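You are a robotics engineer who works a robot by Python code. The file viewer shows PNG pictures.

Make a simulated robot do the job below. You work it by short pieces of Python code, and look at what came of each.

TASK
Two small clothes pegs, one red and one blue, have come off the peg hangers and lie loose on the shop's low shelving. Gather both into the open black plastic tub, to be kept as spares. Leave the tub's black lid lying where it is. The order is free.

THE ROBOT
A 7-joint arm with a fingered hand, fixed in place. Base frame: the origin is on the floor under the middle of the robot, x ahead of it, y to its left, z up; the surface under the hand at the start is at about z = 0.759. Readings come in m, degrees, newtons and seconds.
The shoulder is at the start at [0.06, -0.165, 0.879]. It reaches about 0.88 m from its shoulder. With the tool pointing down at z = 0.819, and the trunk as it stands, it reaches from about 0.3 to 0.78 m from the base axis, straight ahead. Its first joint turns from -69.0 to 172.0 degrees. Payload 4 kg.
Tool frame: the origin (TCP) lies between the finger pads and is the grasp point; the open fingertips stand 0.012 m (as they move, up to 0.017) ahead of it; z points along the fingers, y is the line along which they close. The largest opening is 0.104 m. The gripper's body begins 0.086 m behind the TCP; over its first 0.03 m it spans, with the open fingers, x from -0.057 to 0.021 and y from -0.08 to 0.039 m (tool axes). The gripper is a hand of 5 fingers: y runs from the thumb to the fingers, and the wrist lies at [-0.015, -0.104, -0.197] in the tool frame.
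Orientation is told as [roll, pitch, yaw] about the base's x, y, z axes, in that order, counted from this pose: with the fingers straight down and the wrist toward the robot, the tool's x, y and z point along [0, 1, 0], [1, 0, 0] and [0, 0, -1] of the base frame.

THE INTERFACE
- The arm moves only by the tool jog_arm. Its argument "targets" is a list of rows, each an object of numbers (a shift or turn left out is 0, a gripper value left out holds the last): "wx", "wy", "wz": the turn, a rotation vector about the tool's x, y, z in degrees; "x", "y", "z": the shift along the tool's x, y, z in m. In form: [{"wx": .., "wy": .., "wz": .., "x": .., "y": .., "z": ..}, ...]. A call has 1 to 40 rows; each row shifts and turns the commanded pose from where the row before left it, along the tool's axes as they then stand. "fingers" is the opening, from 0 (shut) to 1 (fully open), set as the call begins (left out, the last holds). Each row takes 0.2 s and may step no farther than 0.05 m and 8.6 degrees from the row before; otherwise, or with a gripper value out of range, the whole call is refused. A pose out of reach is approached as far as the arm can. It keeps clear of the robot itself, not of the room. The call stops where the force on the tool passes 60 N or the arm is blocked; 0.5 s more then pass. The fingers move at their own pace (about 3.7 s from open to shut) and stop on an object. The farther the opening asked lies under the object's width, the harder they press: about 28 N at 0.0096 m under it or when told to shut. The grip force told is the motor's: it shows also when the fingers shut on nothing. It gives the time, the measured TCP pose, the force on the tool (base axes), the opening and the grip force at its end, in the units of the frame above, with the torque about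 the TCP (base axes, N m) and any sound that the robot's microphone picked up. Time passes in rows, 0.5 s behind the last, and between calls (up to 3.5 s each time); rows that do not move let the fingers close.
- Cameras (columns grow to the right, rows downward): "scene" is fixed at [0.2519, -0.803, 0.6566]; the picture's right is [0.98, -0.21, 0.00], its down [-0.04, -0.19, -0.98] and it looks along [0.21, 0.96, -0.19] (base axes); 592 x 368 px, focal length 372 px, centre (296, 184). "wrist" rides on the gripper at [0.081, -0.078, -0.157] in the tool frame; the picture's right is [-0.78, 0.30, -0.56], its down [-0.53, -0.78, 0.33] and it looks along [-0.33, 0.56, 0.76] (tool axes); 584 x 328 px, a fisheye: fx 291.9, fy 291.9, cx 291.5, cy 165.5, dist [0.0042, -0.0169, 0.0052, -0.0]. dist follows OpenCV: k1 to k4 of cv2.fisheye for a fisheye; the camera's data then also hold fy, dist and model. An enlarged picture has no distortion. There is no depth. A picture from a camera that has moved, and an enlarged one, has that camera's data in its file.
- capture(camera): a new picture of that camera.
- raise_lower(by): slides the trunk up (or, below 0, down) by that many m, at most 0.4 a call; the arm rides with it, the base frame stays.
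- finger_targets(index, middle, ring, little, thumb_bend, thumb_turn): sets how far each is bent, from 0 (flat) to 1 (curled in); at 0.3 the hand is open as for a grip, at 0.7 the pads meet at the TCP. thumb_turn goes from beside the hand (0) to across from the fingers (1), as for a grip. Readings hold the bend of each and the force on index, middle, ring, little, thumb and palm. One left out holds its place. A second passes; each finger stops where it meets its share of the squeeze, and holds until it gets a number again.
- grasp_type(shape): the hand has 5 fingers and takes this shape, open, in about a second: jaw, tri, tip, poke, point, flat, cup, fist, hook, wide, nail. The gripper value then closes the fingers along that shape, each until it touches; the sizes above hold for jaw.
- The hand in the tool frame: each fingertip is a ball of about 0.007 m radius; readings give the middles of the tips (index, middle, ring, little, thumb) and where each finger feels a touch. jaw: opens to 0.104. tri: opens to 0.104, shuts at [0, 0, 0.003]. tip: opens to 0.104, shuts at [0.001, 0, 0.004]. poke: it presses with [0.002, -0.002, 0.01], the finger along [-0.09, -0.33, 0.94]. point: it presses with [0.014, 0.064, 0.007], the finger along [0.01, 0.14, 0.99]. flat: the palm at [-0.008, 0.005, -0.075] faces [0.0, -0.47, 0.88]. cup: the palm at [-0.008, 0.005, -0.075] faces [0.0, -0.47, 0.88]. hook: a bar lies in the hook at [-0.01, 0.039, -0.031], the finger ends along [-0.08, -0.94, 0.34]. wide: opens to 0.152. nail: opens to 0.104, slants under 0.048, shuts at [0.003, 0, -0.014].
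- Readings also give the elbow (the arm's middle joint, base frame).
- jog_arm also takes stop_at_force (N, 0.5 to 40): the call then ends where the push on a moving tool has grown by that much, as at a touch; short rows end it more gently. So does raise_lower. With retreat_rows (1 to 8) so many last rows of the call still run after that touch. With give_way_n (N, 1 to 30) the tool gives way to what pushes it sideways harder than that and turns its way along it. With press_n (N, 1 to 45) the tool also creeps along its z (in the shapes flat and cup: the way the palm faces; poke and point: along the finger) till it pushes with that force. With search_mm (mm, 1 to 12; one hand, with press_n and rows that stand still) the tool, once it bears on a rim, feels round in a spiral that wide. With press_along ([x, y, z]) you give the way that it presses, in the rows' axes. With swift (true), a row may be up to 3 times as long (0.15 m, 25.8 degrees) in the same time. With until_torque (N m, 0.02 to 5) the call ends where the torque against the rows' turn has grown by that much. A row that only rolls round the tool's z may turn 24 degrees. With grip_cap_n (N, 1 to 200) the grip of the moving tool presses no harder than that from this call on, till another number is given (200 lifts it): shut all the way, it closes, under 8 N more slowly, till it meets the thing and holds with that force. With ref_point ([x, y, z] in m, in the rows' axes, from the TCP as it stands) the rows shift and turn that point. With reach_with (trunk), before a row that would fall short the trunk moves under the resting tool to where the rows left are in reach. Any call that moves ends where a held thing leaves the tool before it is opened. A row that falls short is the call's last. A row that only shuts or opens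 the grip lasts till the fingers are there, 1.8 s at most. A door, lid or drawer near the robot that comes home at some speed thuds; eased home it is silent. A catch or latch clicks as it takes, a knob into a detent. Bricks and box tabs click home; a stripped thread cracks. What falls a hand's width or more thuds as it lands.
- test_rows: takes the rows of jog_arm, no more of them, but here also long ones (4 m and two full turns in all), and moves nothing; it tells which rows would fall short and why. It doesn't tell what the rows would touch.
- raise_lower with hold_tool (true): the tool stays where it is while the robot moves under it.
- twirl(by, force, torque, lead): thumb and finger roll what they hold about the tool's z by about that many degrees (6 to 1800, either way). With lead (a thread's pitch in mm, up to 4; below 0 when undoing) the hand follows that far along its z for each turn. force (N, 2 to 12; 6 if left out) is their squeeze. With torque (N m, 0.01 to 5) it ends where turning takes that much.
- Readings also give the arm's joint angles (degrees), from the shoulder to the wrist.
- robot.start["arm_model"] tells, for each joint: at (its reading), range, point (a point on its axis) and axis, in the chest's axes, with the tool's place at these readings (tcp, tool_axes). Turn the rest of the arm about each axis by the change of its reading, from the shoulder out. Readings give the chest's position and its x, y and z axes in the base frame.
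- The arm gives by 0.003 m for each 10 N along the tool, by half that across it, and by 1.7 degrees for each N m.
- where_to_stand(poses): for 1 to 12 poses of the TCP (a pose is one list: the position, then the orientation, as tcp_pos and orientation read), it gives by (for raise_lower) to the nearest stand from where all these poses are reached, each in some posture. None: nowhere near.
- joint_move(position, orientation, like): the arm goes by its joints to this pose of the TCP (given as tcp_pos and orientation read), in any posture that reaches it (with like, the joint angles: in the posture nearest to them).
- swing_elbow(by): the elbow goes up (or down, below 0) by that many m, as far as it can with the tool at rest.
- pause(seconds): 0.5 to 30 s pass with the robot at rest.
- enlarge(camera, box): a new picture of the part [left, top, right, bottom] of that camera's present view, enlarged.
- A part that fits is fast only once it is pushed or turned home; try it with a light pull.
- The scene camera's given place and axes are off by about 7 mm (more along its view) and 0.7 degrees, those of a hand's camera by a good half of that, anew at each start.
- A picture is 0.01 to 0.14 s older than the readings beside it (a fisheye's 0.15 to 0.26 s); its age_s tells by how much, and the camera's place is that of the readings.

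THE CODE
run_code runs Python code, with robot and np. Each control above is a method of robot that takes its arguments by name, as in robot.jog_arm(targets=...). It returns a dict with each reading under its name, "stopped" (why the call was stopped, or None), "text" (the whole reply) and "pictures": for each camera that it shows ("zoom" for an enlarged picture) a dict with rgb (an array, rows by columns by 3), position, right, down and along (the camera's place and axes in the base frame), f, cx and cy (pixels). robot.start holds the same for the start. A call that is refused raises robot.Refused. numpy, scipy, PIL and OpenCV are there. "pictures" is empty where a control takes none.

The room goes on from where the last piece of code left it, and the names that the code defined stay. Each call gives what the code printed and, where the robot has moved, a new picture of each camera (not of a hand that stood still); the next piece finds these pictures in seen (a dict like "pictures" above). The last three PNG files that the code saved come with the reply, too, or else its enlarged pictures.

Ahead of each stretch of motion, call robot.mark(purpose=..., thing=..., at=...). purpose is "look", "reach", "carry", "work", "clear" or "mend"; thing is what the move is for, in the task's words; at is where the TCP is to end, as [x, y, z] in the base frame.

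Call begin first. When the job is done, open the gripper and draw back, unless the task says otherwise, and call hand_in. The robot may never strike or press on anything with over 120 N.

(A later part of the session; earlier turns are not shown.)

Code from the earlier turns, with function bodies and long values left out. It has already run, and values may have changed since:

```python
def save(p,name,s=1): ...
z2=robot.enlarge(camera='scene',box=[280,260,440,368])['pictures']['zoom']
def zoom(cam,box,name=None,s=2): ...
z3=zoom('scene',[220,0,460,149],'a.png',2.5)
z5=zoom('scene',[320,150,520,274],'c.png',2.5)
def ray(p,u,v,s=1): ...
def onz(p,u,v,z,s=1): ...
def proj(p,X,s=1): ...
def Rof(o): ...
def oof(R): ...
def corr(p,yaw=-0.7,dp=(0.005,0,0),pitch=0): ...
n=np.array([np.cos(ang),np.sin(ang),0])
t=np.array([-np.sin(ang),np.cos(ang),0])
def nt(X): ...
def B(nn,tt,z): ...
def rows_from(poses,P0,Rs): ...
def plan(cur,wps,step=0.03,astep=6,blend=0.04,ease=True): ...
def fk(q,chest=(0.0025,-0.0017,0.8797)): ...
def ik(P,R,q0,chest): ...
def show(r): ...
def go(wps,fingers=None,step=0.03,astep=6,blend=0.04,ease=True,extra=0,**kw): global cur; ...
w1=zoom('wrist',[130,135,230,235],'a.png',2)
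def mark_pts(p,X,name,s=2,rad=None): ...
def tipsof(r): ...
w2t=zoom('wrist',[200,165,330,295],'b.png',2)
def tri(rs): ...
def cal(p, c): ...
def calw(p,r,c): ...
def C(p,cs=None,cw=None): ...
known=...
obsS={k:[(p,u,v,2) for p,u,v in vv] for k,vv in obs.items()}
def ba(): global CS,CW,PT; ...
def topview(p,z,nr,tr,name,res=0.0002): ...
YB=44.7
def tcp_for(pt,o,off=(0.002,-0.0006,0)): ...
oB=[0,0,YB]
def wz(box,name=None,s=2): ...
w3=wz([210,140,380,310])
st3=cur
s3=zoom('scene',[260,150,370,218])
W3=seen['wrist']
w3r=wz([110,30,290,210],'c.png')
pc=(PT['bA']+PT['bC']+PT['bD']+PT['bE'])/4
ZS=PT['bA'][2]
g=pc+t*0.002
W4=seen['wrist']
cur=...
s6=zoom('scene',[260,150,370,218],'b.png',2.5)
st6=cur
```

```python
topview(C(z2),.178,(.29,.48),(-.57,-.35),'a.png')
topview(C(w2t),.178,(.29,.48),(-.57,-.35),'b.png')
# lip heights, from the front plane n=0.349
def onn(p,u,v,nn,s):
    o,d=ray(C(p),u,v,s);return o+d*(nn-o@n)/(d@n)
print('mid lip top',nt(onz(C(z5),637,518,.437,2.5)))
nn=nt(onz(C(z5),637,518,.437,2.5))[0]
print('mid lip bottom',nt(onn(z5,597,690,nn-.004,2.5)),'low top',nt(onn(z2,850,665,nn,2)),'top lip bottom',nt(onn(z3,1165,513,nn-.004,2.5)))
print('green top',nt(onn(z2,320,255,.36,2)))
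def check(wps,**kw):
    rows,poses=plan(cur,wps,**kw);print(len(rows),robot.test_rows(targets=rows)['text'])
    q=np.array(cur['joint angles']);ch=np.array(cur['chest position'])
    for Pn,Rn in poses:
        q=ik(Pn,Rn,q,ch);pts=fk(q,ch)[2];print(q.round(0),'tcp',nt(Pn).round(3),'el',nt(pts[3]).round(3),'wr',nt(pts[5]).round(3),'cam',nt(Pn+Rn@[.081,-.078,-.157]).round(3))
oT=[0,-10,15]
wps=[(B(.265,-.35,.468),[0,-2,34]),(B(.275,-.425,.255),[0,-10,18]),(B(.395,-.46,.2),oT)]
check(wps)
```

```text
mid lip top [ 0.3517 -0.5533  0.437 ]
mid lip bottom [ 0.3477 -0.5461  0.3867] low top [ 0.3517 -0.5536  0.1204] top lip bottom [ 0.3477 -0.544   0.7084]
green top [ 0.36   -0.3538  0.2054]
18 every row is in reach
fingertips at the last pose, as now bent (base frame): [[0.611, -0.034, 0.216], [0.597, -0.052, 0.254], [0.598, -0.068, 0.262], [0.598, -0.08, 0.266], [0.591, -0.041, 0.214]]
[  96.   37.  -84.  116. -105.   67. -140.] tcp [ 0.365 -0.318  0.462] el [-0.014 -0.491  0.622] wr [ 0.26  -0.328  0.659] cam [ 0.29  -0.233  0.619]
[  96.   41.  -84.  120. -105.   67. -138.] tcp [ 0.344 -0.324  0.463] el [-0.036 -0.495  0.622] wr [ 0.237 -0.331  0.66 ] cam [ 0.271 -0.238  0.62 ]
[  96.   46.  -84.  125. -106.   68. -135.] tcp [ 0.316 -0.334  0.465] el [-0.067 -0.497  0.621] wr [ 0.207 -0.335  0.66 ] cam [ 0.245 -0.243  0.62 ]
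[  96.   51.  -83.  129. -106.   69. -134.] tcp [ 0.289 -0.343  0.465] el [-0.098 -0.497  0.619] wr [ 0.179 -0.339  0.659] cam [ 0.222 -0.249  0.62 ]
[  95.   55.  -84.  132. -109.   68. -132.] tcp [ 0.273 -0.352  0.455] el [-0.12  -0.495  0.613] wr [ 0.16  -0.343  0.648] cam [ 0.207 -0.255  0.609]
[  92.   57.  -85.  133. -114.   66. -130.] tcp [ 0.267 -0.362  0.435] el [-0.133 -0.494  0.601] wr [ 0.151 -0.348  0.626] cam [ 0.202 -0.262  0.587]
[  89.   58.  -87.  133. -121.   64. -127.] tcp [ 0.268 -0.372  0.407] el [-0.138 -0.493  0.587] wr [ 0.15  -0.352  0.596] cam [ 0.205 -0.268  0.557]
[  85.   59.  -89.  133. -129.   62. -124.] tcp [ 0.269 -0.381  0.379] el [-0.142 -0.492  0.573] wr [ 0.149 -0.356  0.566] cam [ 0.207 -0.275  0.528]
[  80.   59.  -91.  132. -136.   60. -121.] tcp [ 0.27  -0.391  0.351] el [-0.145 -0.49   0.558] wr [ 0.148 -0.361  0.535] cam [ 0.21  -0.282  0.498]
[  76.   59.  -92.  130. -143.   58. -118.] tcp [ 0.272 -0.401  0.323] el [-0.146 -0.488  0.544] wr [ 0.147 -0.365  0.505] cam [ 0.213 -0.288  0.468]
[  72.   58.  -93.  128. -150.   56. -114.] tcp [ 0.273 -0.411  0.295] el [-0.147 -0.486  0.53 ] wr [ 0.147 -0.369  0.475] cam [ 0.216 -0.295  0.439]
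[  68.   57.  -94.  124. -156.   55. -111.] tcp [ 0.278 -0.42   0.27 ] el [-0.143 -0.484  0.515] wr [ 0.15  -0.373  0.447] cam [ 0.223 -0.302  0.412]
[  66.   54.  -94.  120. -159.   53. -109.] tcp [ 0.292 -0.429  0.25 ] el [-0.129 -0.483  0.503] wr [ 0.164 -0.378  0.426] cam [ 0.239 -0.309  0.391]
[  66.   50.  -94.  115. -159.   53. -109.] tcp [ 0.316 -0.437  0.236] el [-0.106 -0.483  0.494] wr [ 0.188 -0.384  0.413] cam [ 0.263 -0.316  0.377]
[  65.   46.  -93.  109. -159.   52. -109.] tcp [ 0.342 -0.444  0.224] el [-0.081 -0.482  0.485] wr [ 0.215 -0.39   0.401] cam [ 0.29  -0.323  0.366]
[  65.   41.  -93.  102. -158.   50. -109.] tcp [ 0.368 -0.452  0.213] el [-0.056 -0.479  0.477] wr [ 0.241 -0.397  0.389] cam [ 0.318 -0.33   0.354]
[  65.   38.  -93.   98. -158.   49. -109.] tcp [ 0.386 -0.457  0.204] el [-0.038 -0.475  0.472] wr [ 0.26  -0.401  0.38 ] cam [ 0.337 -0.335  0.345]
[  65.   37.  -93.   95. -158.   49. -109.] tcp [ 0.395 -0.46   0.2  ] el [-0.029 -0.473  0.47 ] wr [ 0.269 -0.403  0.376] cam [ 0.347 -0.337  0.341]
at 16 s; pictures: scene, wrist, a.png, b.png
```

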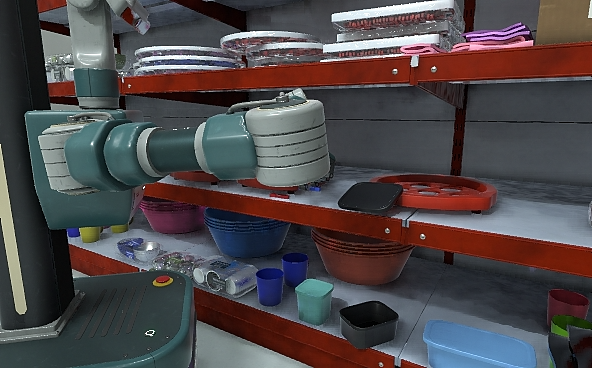

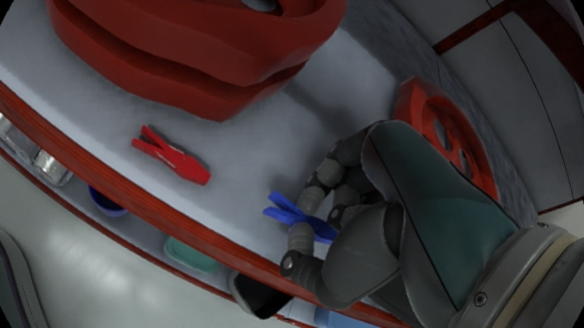

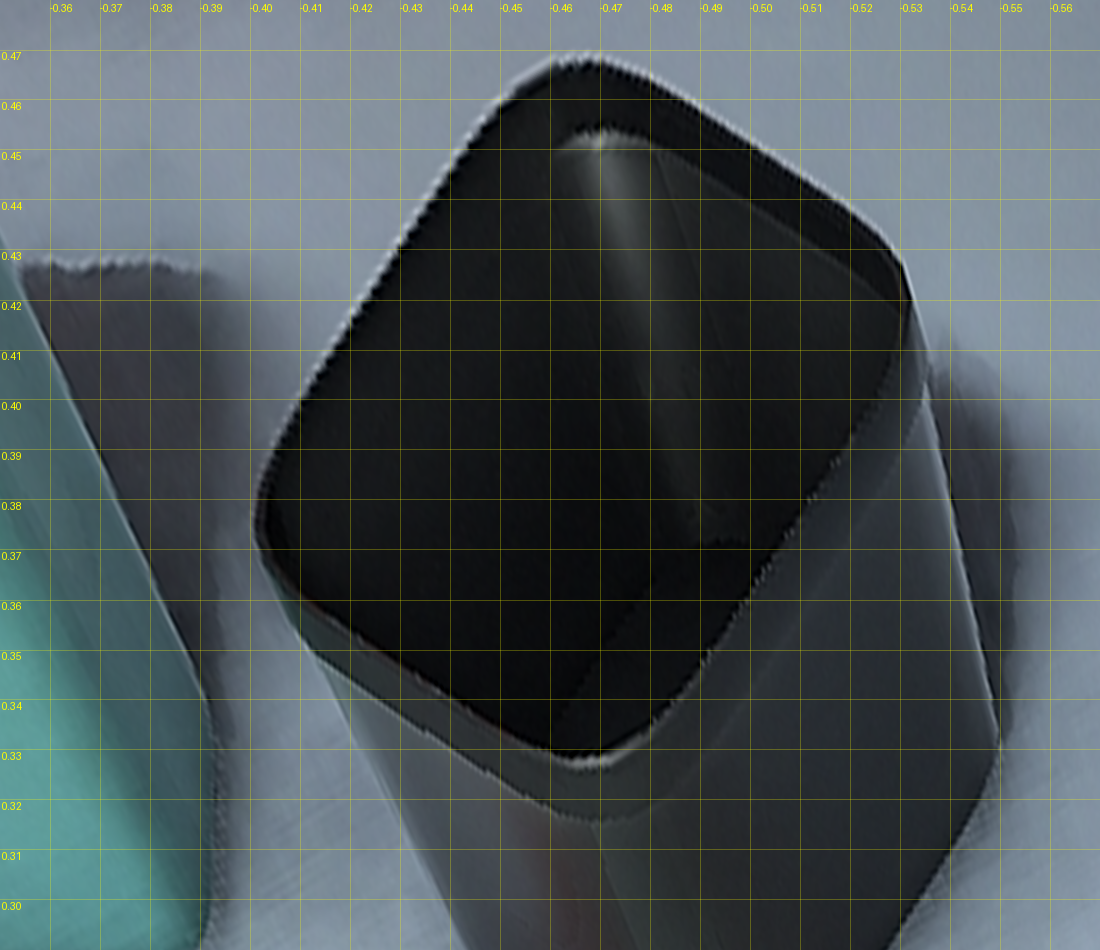

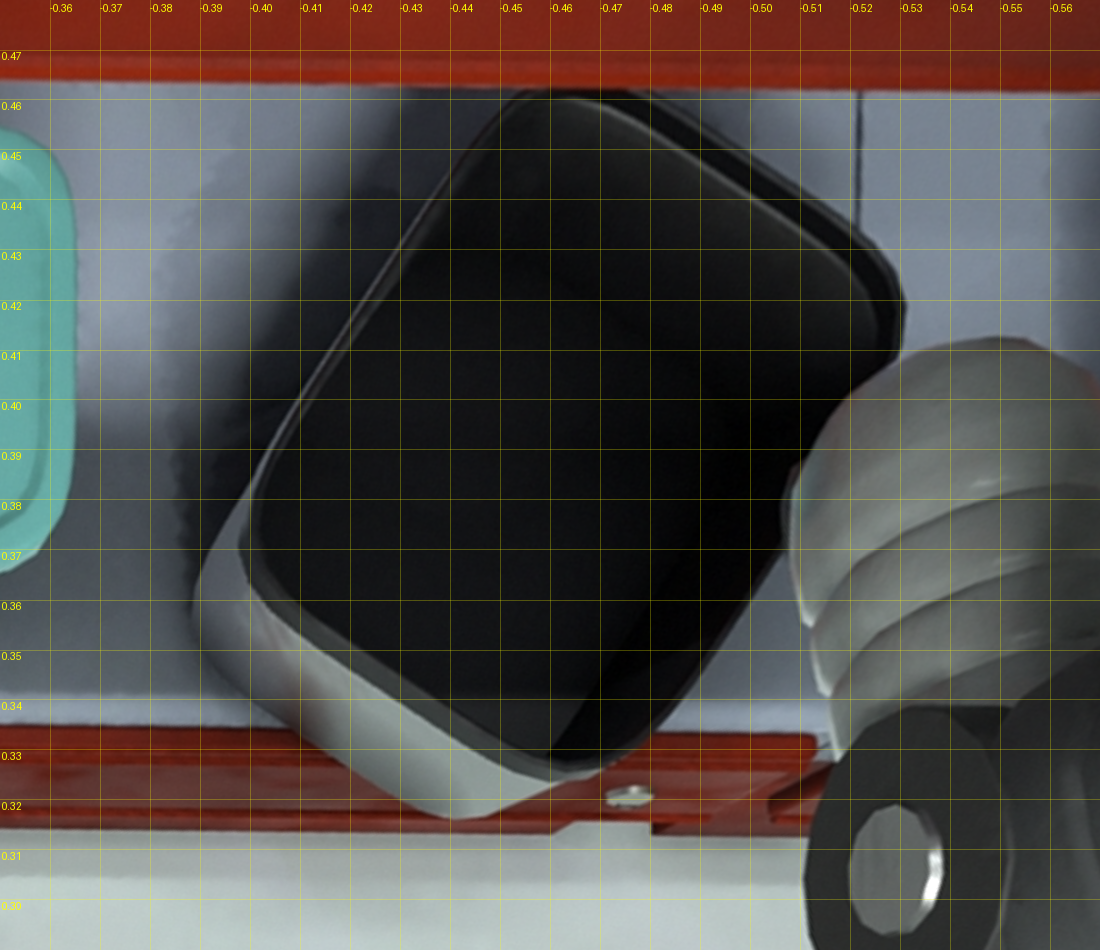

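```python
TC=B(.396,-.466,0);ya=np.radians(13.5);tu=np.array([np.cos(ya),np.sin(ya),0]);tv=np.array([-np.sin(ya),np.cos(ya),0])
oT=[0,-9,17]
H=TC+0.010*tu+0.003*tv+[0,0,.196]
wps=[(B(.265,-.35,.468),[0,-2,37]),(B(.275,-.425,.245),[0,-9,24]),(H,oT)]
rows,_=plan(cur,wps);print(robot.test_rows(targets=rows)['text'])
go(wps,step=0.03);show(cur);st7=cur
w7=wz([170,90,400,320],'a.png')
s7=zoom('scene',[260,210,500,359],'b.png',2.5)
```

```text
every row is in reach
fingertips at the last pose, as now bent (base frame): [[0.625, -0.032, 0.212], [0.613, -0.05, 0.25], [0.614, -0.066, 0.258], [0.615, -0.078, 0.263], [0.606, -0.039, 0.21]]
time: 20.9
tcp_pos: [0.6206, -0.0396, 0.1984]
orientation: [0.0, -8.9, 17.2]
ft_force: [0.2, 0.0, 0.3]
ft_torque: [0.0, 0.01, -0.02]
width: 0.0048
finger_force: 3.2
shape: nail
bend: [0.75, 0.97, 0.99, 1.0, 0.5, 1.0]
finger forces: [2.8, 0.0, 0.0, 0.1, 2.8, 0.0]
fingertips: [[0.0032, 0.0074, -0.0136], [-0.0084, -0.0033, -0.0538], [-0.0253, -0.0044, -0.0612], [-0.0358, -0.0072, -0.0672], [0.0029, -0.0137, -0.0151]]
touch: [[0.0021, 0.0023, -0.0111], -, -, -, [0.0023, -0.0077, -0.0132]]
joint angles: [65.4, 35.4, -91.9, 91.2, -153.3, 45.5, -115.7]
elbow: [0.3239, -0.3485, 0.4667]
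joints allow a turn about the tool's z of: [160.0, -30.0]
trunk travel left (down, up): [-0.085, 0.825]
chest position: [0.0017, -0.0012, 0.5902]
chest axes: [[1.0, 0.0, -0.0028], [0.0, 1.0, 0.0022], [0.0028, -0.0022, 1.0]]
nt tcp [ 0.4059 -0.4711  0.1984] elbow [-0.0224 -0.4753  0.4667]
at 21 s; pictures: scene, wrist, a.png, b.png
```

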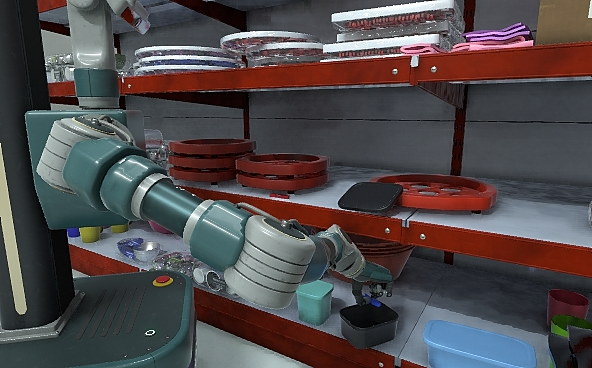

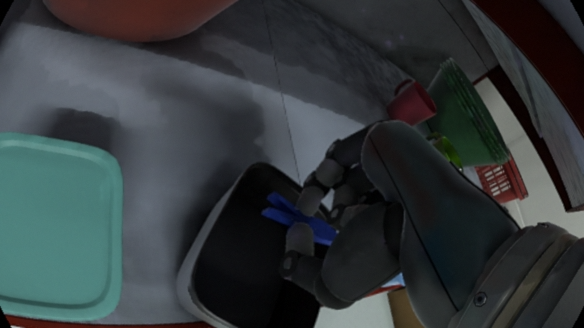

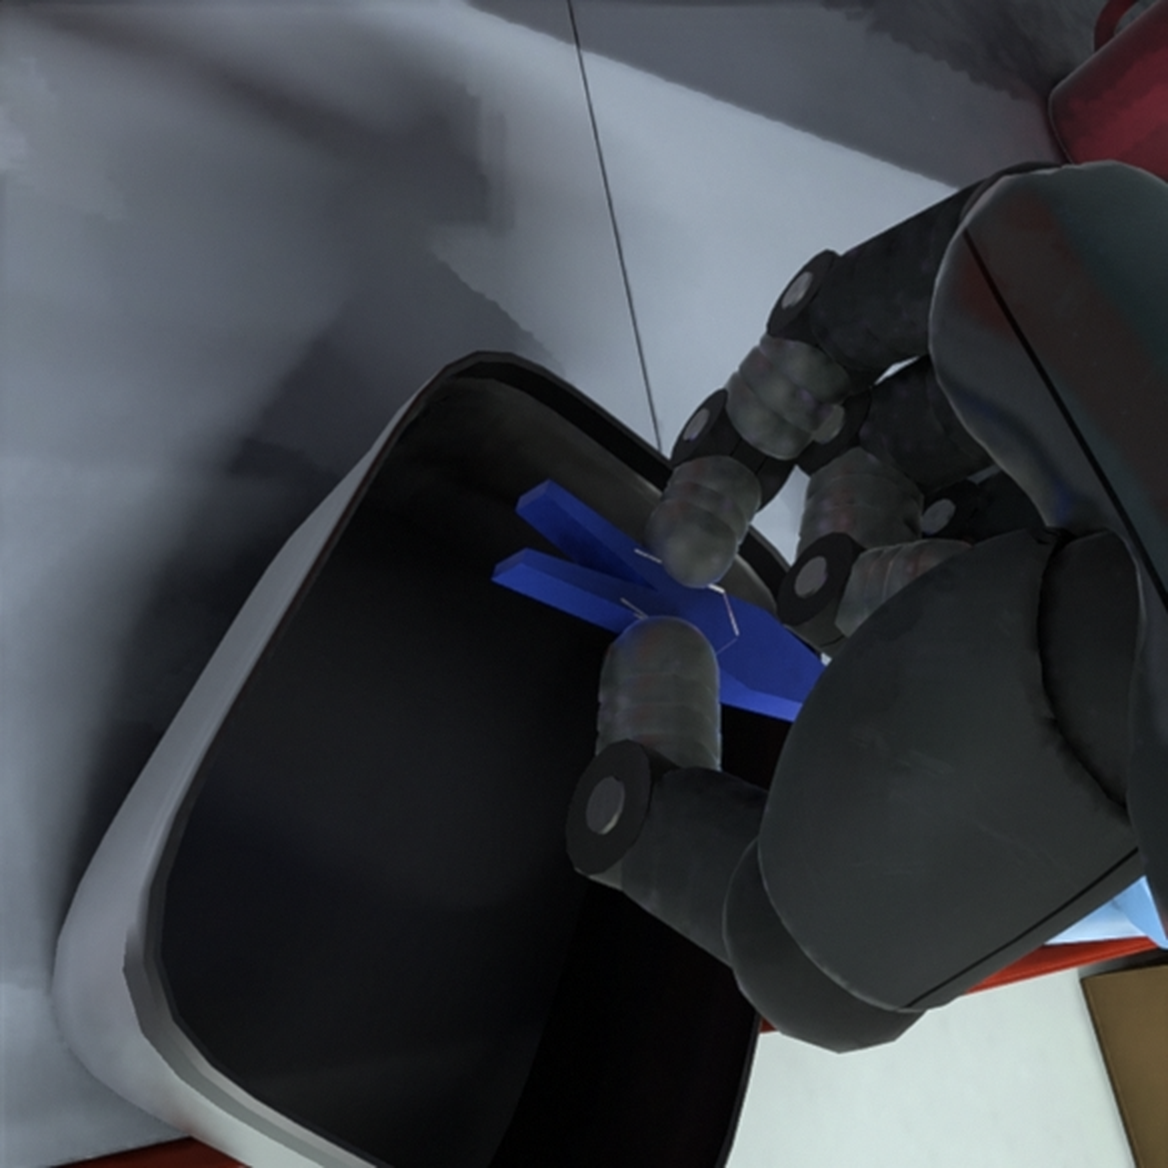

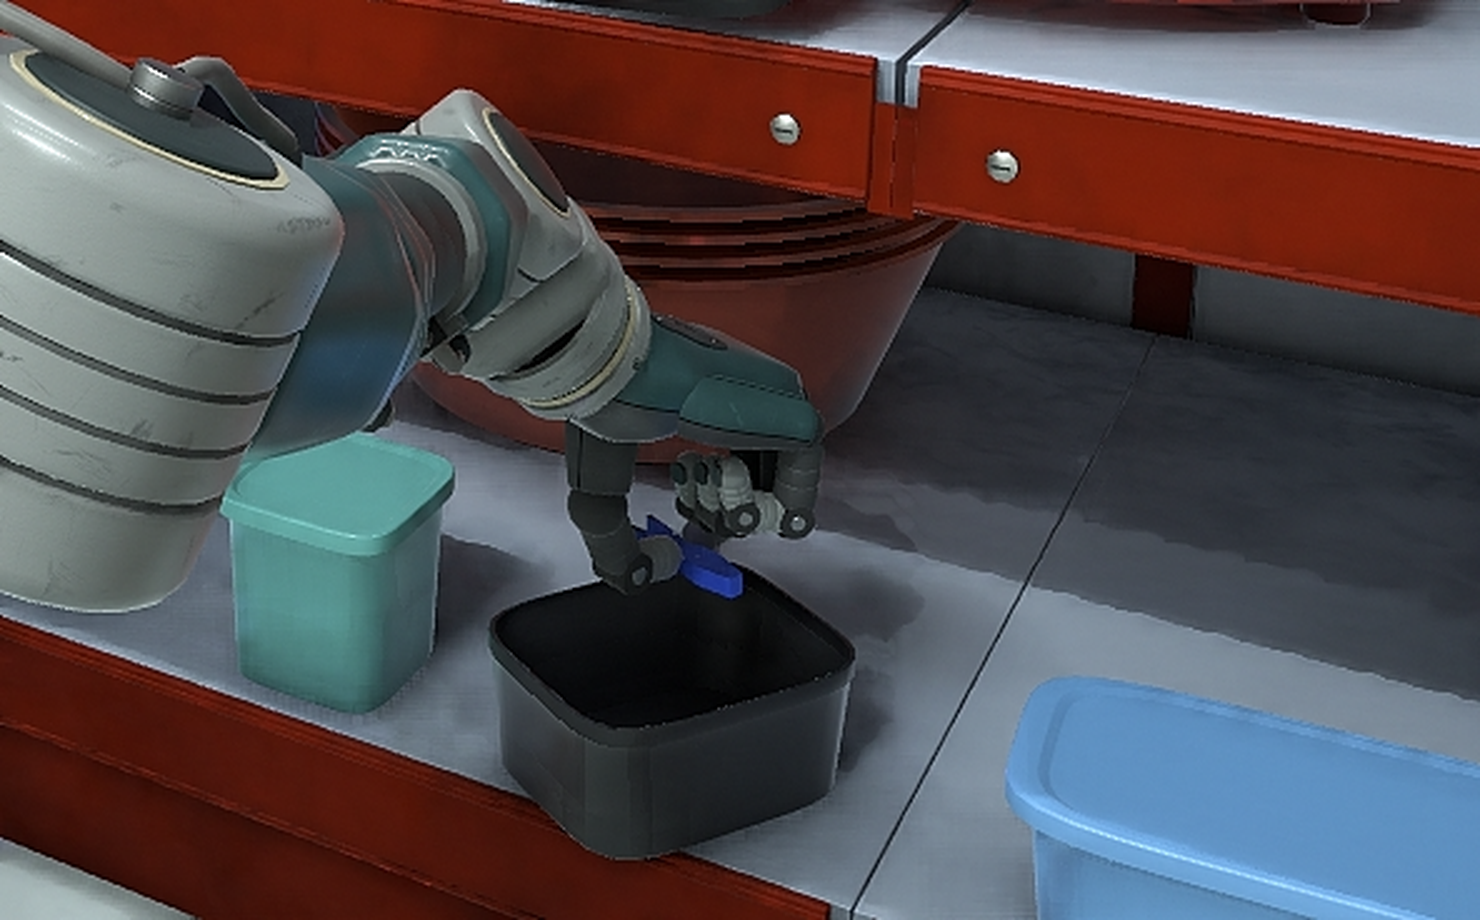

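```python
W7=seen['wrist'];W7['st']=cur
topview(C(W7),.178,(.29,.48),(-.57,-.35),'a.png')
def tool_ray(p,r,u,v,s):
    o,d=ray(C(p),u,v,s);Rt=Rof(r['orientation']);return Rt.T@(o-r['tcp_pos']),Rt.T@d
print('little PIP',tri([tool_ray(s6,st6,961,348,2.5),tool_ray(s7,st7,796,523,2.5)]))
def tool_x(p,r,u,v,s,x):
    o,d=tool_ray(p,r,u,v,s);return o+d*(x-o[0])/d[0]
for uv in [(630,592),(598,575),(568,510),(566,430)]: print('thumb',tool_x(s7,st7,*uv,2.5,0.0))
for uv in [(742,517),(796,523),(820,430)]: print('little',tool_x(s7,st7,*uv,2.5,-.05))
s7b=zoom('scene',[335,255,425,325],'b.png',2.5)
```

```text
little PIP (array([-0.0504,  0.0111, -0.046 ]), [np.float64(0.7), np.float64(0.7)])
thumb [ 0.     -0.0301 -0.0103]
thumb [ 0.     -0.0443 -0.0242]
thumb [ 0.     -0.055  -0.0569]
thumb [ 0.     -0.0521 -0.0894]
little [-0.05   -0.0145 -0.06  ]
little [-0.05    0.0108 -0.0465]
little [-0.05    0.0257 -0.0791]
at 21 s; pictures: a.png, b.png
```

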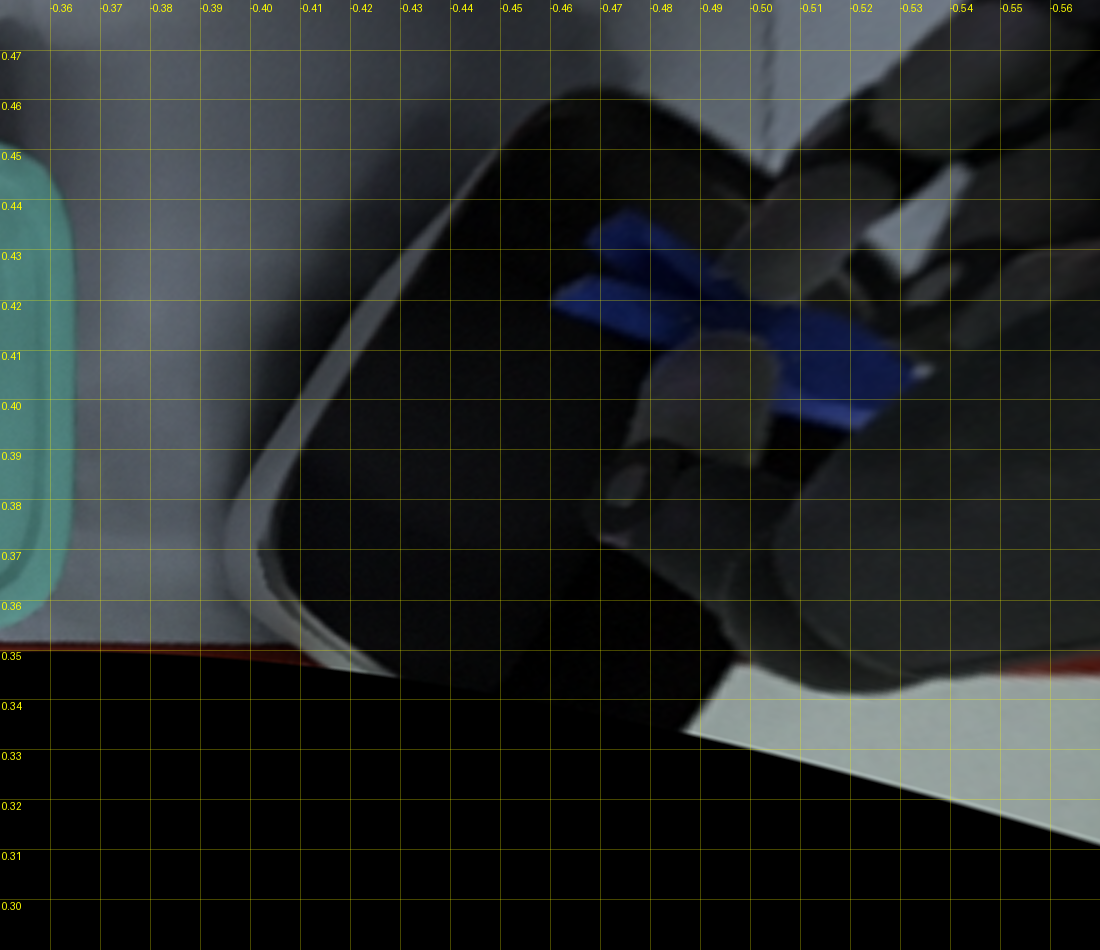

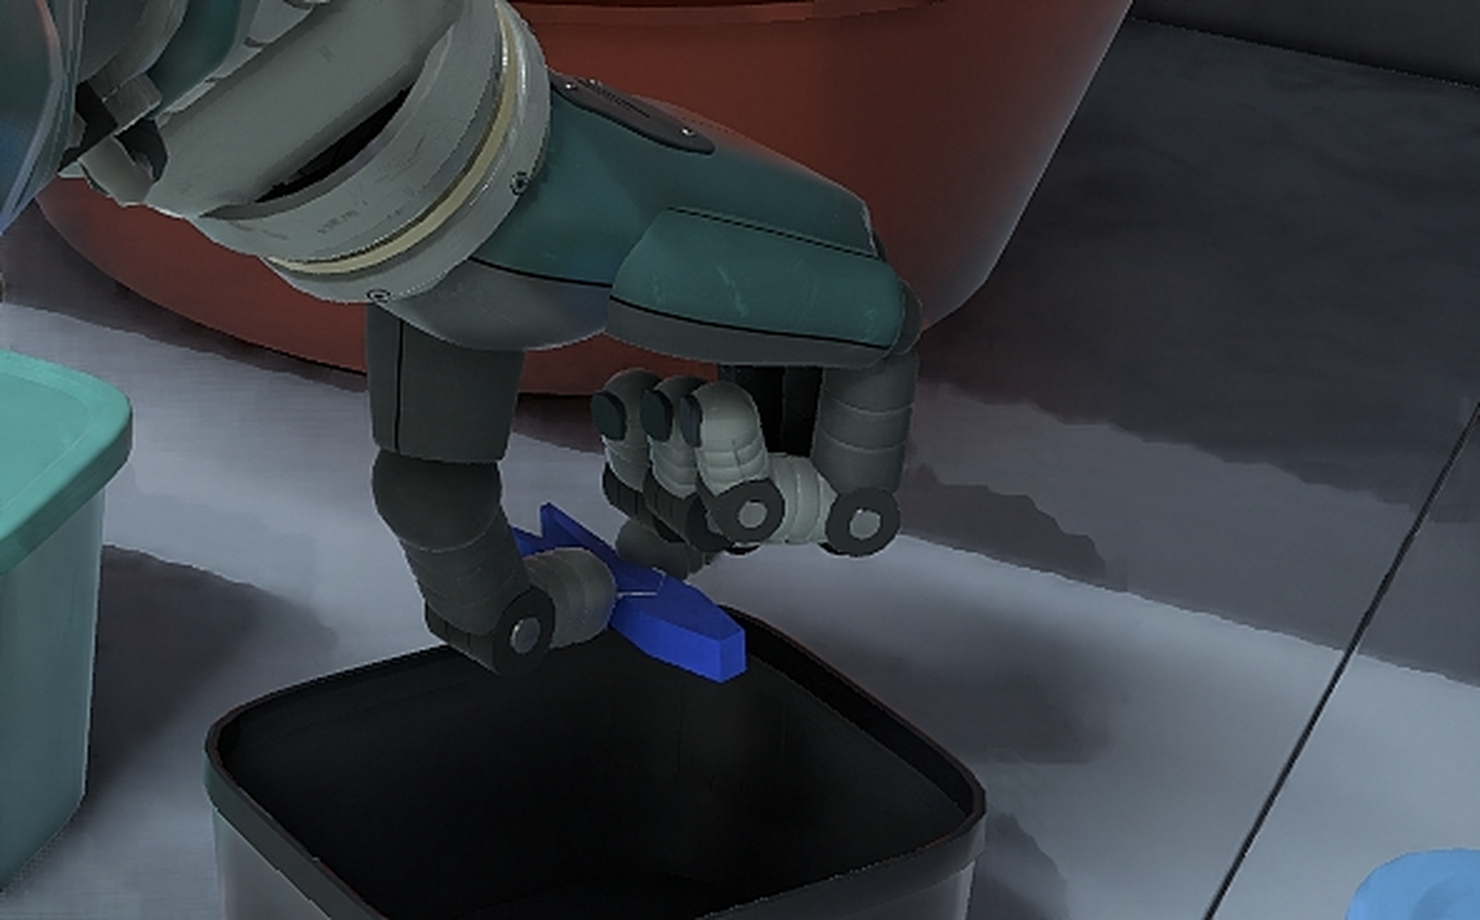

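```python
TC=B(.3935,-.4675,0)
oD=[-5,-8,15]
D=TC+0.012*tu+0.003*tv+[0,0,.141]
robot.mark(purpose='carry',thing='blue clothes peg',at=[float(v) for v in D])
go([(D+[0,0,.03],oD),(D,oD)],step=0.01,ease=False,stop_at_force=3);show(cur)
w8=wz([150,60,410,320],'a.png')
s8=zoom('scene',[320,265,440,355],'b.png',2.5)
```

```text
time: 23.6
tcp_pos: [0.6201, -0.0384, 0.1423]
orientation: [-4.9, -8.7, 15.1]
ft_force: [0.3, -0.1, -0.6]
ft_torque: [-0.02, 0.0, -0.01]
width: 0.0048
finger_force: 2.9
shape: nail
bend: [0.75, 0.97, 0.99, 1.0, 0.5, 1.0]
finger forces: [2.8, 0.1, 0.0, 0.0, 2.8, 0.0]
fingertips: [[0.0032, 0.0074, -0.0136], [-0.0084, -0.0033, -0.0538], [-0.0253, -0.0044, -0.0612], [-0.0358, -0.0072, -0.0672], [0.0029, -0.0137, -0.0151]]
touch: [[0.0021, 0.0023, -0.0115], -, -, -, [0.0015, -0.0059, -0.0134]]
joint angles: [60.3, 30.1, -93.1, 84.4, -162.7, 48.1, -111.0]
elbow: [0.3248, -0.3175, 0.4376]
joints allow a turn about the tool's z of: [130.0, -40.0]
trunk travel left (down, up): [-0.085, 0.825]
chest position: [0.0017, -0.0011, 0.5902]
chest axes: [[1.0, 0.0, -0.0028], [0.0, 1.0, 0.002], [0.0028, -0.002, 1.0]]
nt tcp [ 0.4064 -0.4699  0.1423] elbow [ 0.0004 -0.4542  0.4376]
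at 24 s; pictures: scene, wrist, a.png, b.png
```

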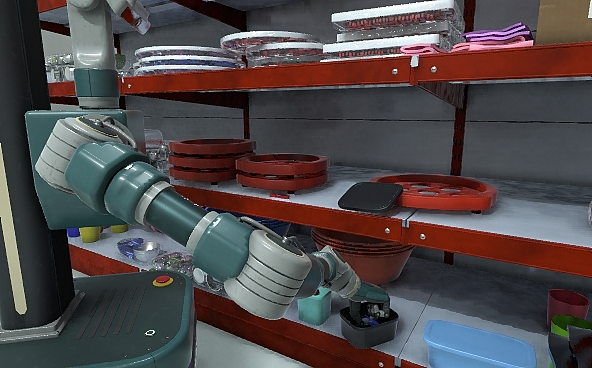

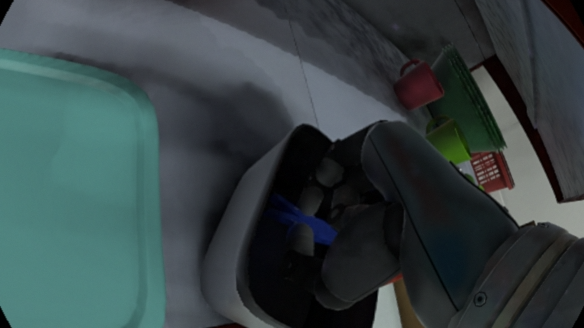

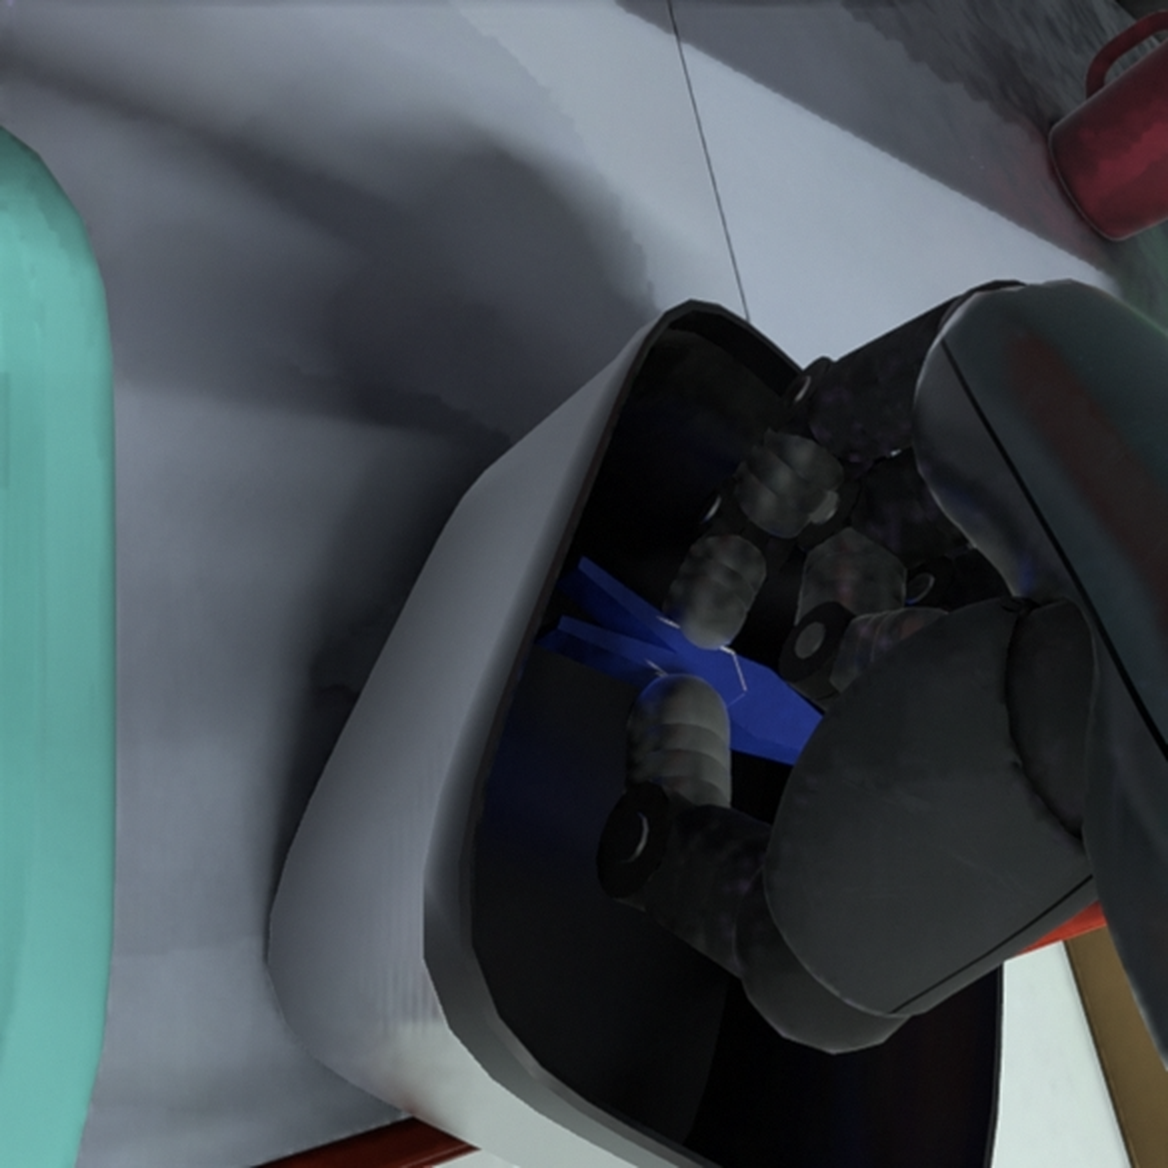

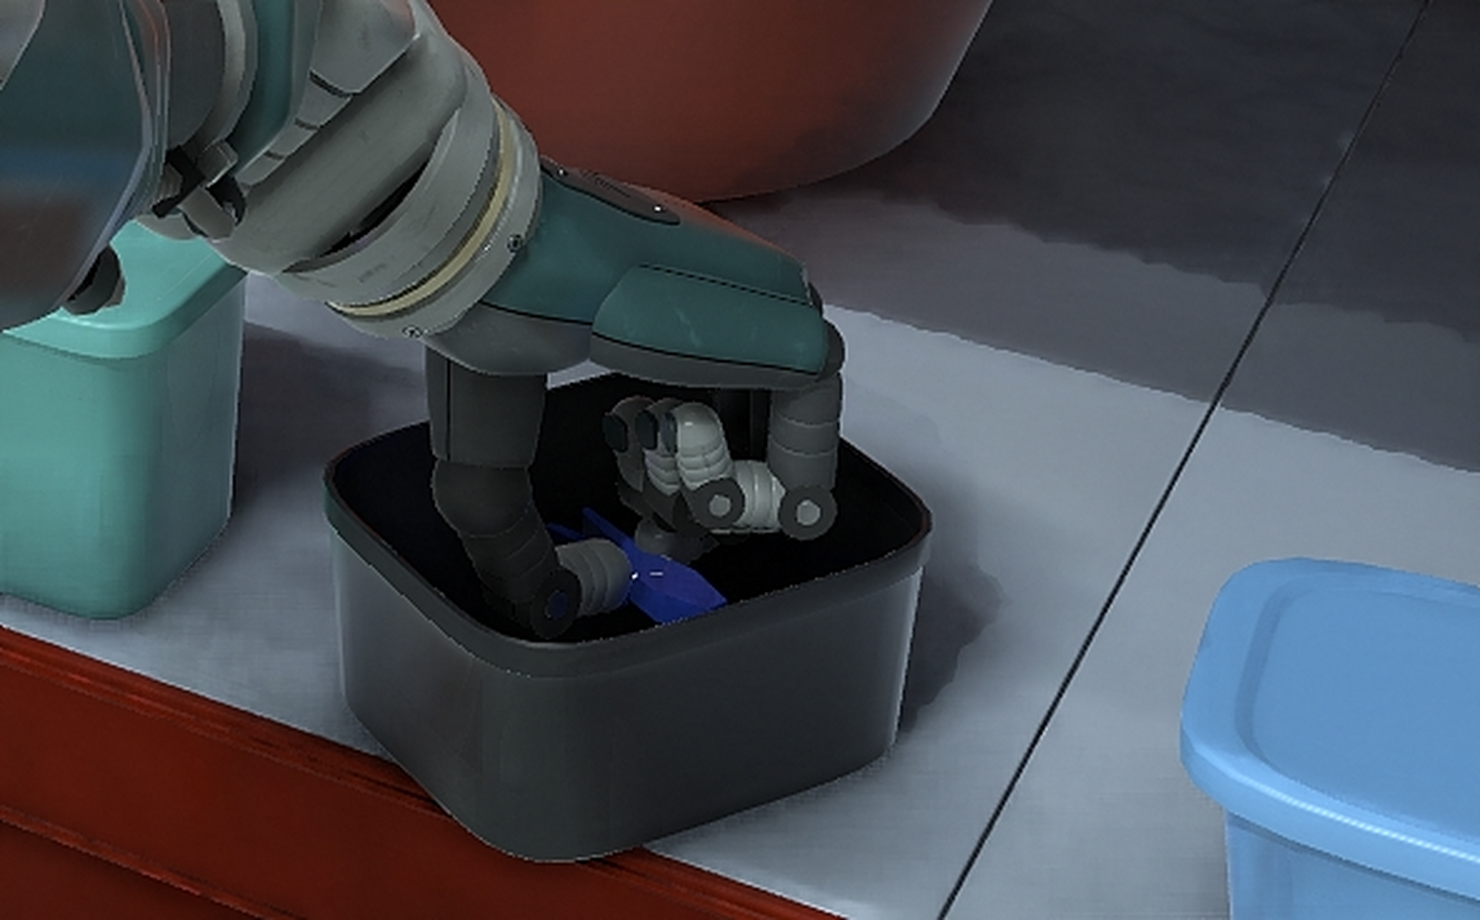

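```python
robot.mark(purpose='clear',thing='blue clothes peg',at=[float(v) for v in H])
cur=robot.jog_arm(targets=[dict(z=0.0)],fingers=0.2);show(cur)
w9=wz([150,60,410,320],'a.png')
s9=zoom('scene',[320,265,440,355],'b.png',2.5);st9=cur
for k,uv in dict(rA=(270,755),rC=(358,637),rD=(731,988),rE=(775,930),tr1=(826,650),tr2=(953,451)).items(): obsS[k].append((w3r,*uv,2))
ba()
# outline of the trolleys
for nm,pts,zz in [('low',[(0,297),(100,357),(225,428),(360,484),(480,523),(605,567),(720,622),(826,650),(905,620),(970,578)],PT['tr1'][2]),('up',[(50,0),(140,62),(240,125),(400,207),(560,272),(690,328),(830,407),(953,451),(1045,425),(1120,378)],PT['tr2'][2])]:
    print(nm,[tuple(nt(onz(C(w3r),*uv,zz,2))[:2].round(4).tolist()) for uv in pts])
topview(C(w1),.521,(.33,.47),(-.33,-.12),'c.png')
```

```text
time: 25.0
tcp_pos: [0.6202, -0.0385, 0.1423]
orientation: [-5.0, -8.7, 15.1]
ft_force: [0.2, 0.9, 0.1]
mean force: [-0.25, 0.03, 0.06]
ft_torque: [0.0, -0.01, 0.0]
width: 0.0208
finger_force: 0.2
shape: nail
bend: [0.72, 0.93, 0.96, 0.97, 0.5, 1.0]
finger forces: [0.1, 0.0, 0.0, 0.1, 0.0, 0.0]
fingertips: [[0.0031, 0.0177, -0.0127], [-0.0098, -0.0039, -0.048], [-0.0255, -0.0076, -0.0562], [-0.0365, -0.0069, -0.0633], [0.0027, -0.0173, -0.0152]]
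joint angles: [60.3, 30.1, -93.1, 84.4, -162.7, 48.1, -111.0]
elbow: [0.3248, -0.3175, 0.4376]
joints allow a turn about the tool's z of: [130.0, -40.0]
trunk travel left (down, up): [-0.085, 0.825]
chest position: [0.0017, -0.0011, 0.5902]
chest axes: [[1.0, 0.0, -0.0028], [0.0, 1.0, 0.002], [0.0028, -0.002, 1.0]]
nt tcp [ 0.4064 -0.4701  0.1423] elbow [ 0.0004 -0.4542  0.4376]
11.197119432630403 [0.0026 0.0154 0.0014 0.0017 0.0018 0.0047] [-0.0069 -0.0001 -0.005   0.0046 -0.0016  0.0004]
rA [ 0.3719 -0.1974  0.4383]
rB [ 0.3725 -0.1971  0.4462]
rC [ 0.385  -0.1975  0.4462]
rD [ 0.3749 -0.252   0.4383]
rE [ 0.3804 -0.2522  0.4465]
bA [ 0.3709 -0.287   0.4382]
bB [ 0.3715 -0.2868  0.4462]
bC [ 0.384  -0.2873  0.4461]
bD [ 0.3737 -0.3421  0.4383]
bE [ 0.3795 -0.3418  0.4462]
tr1 [ 0.4139 -0.2401  0.4535]
tr2 [ 0.4163 -0.2374  0.4924]
low [(0.393, -0.1559), (0.3933, -0.1653), (0.3941, -0.1773), (0.3973, -0.1899), (0.4015, -0.2011), (0.4058, -0.2141), (0.4083, -0.2279), (0.4137, -0.2401), (0.425, -0.2467), (0.4376, -0.2514)]
up [(0.3953, -0.1597), (0.3954, -0.1667), (0.396, -0.1745), (0.3989, -0.1868), (0.4037, -0.1993), (0.4077, -0.2107), (0.4103, -0.2251), (0.4158, -0.2375), (0.4277, -0.2446), (0.4421, -0.2496)]
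at 25 s; pictures: scene, wrist, a.png, b.png, c.png
```

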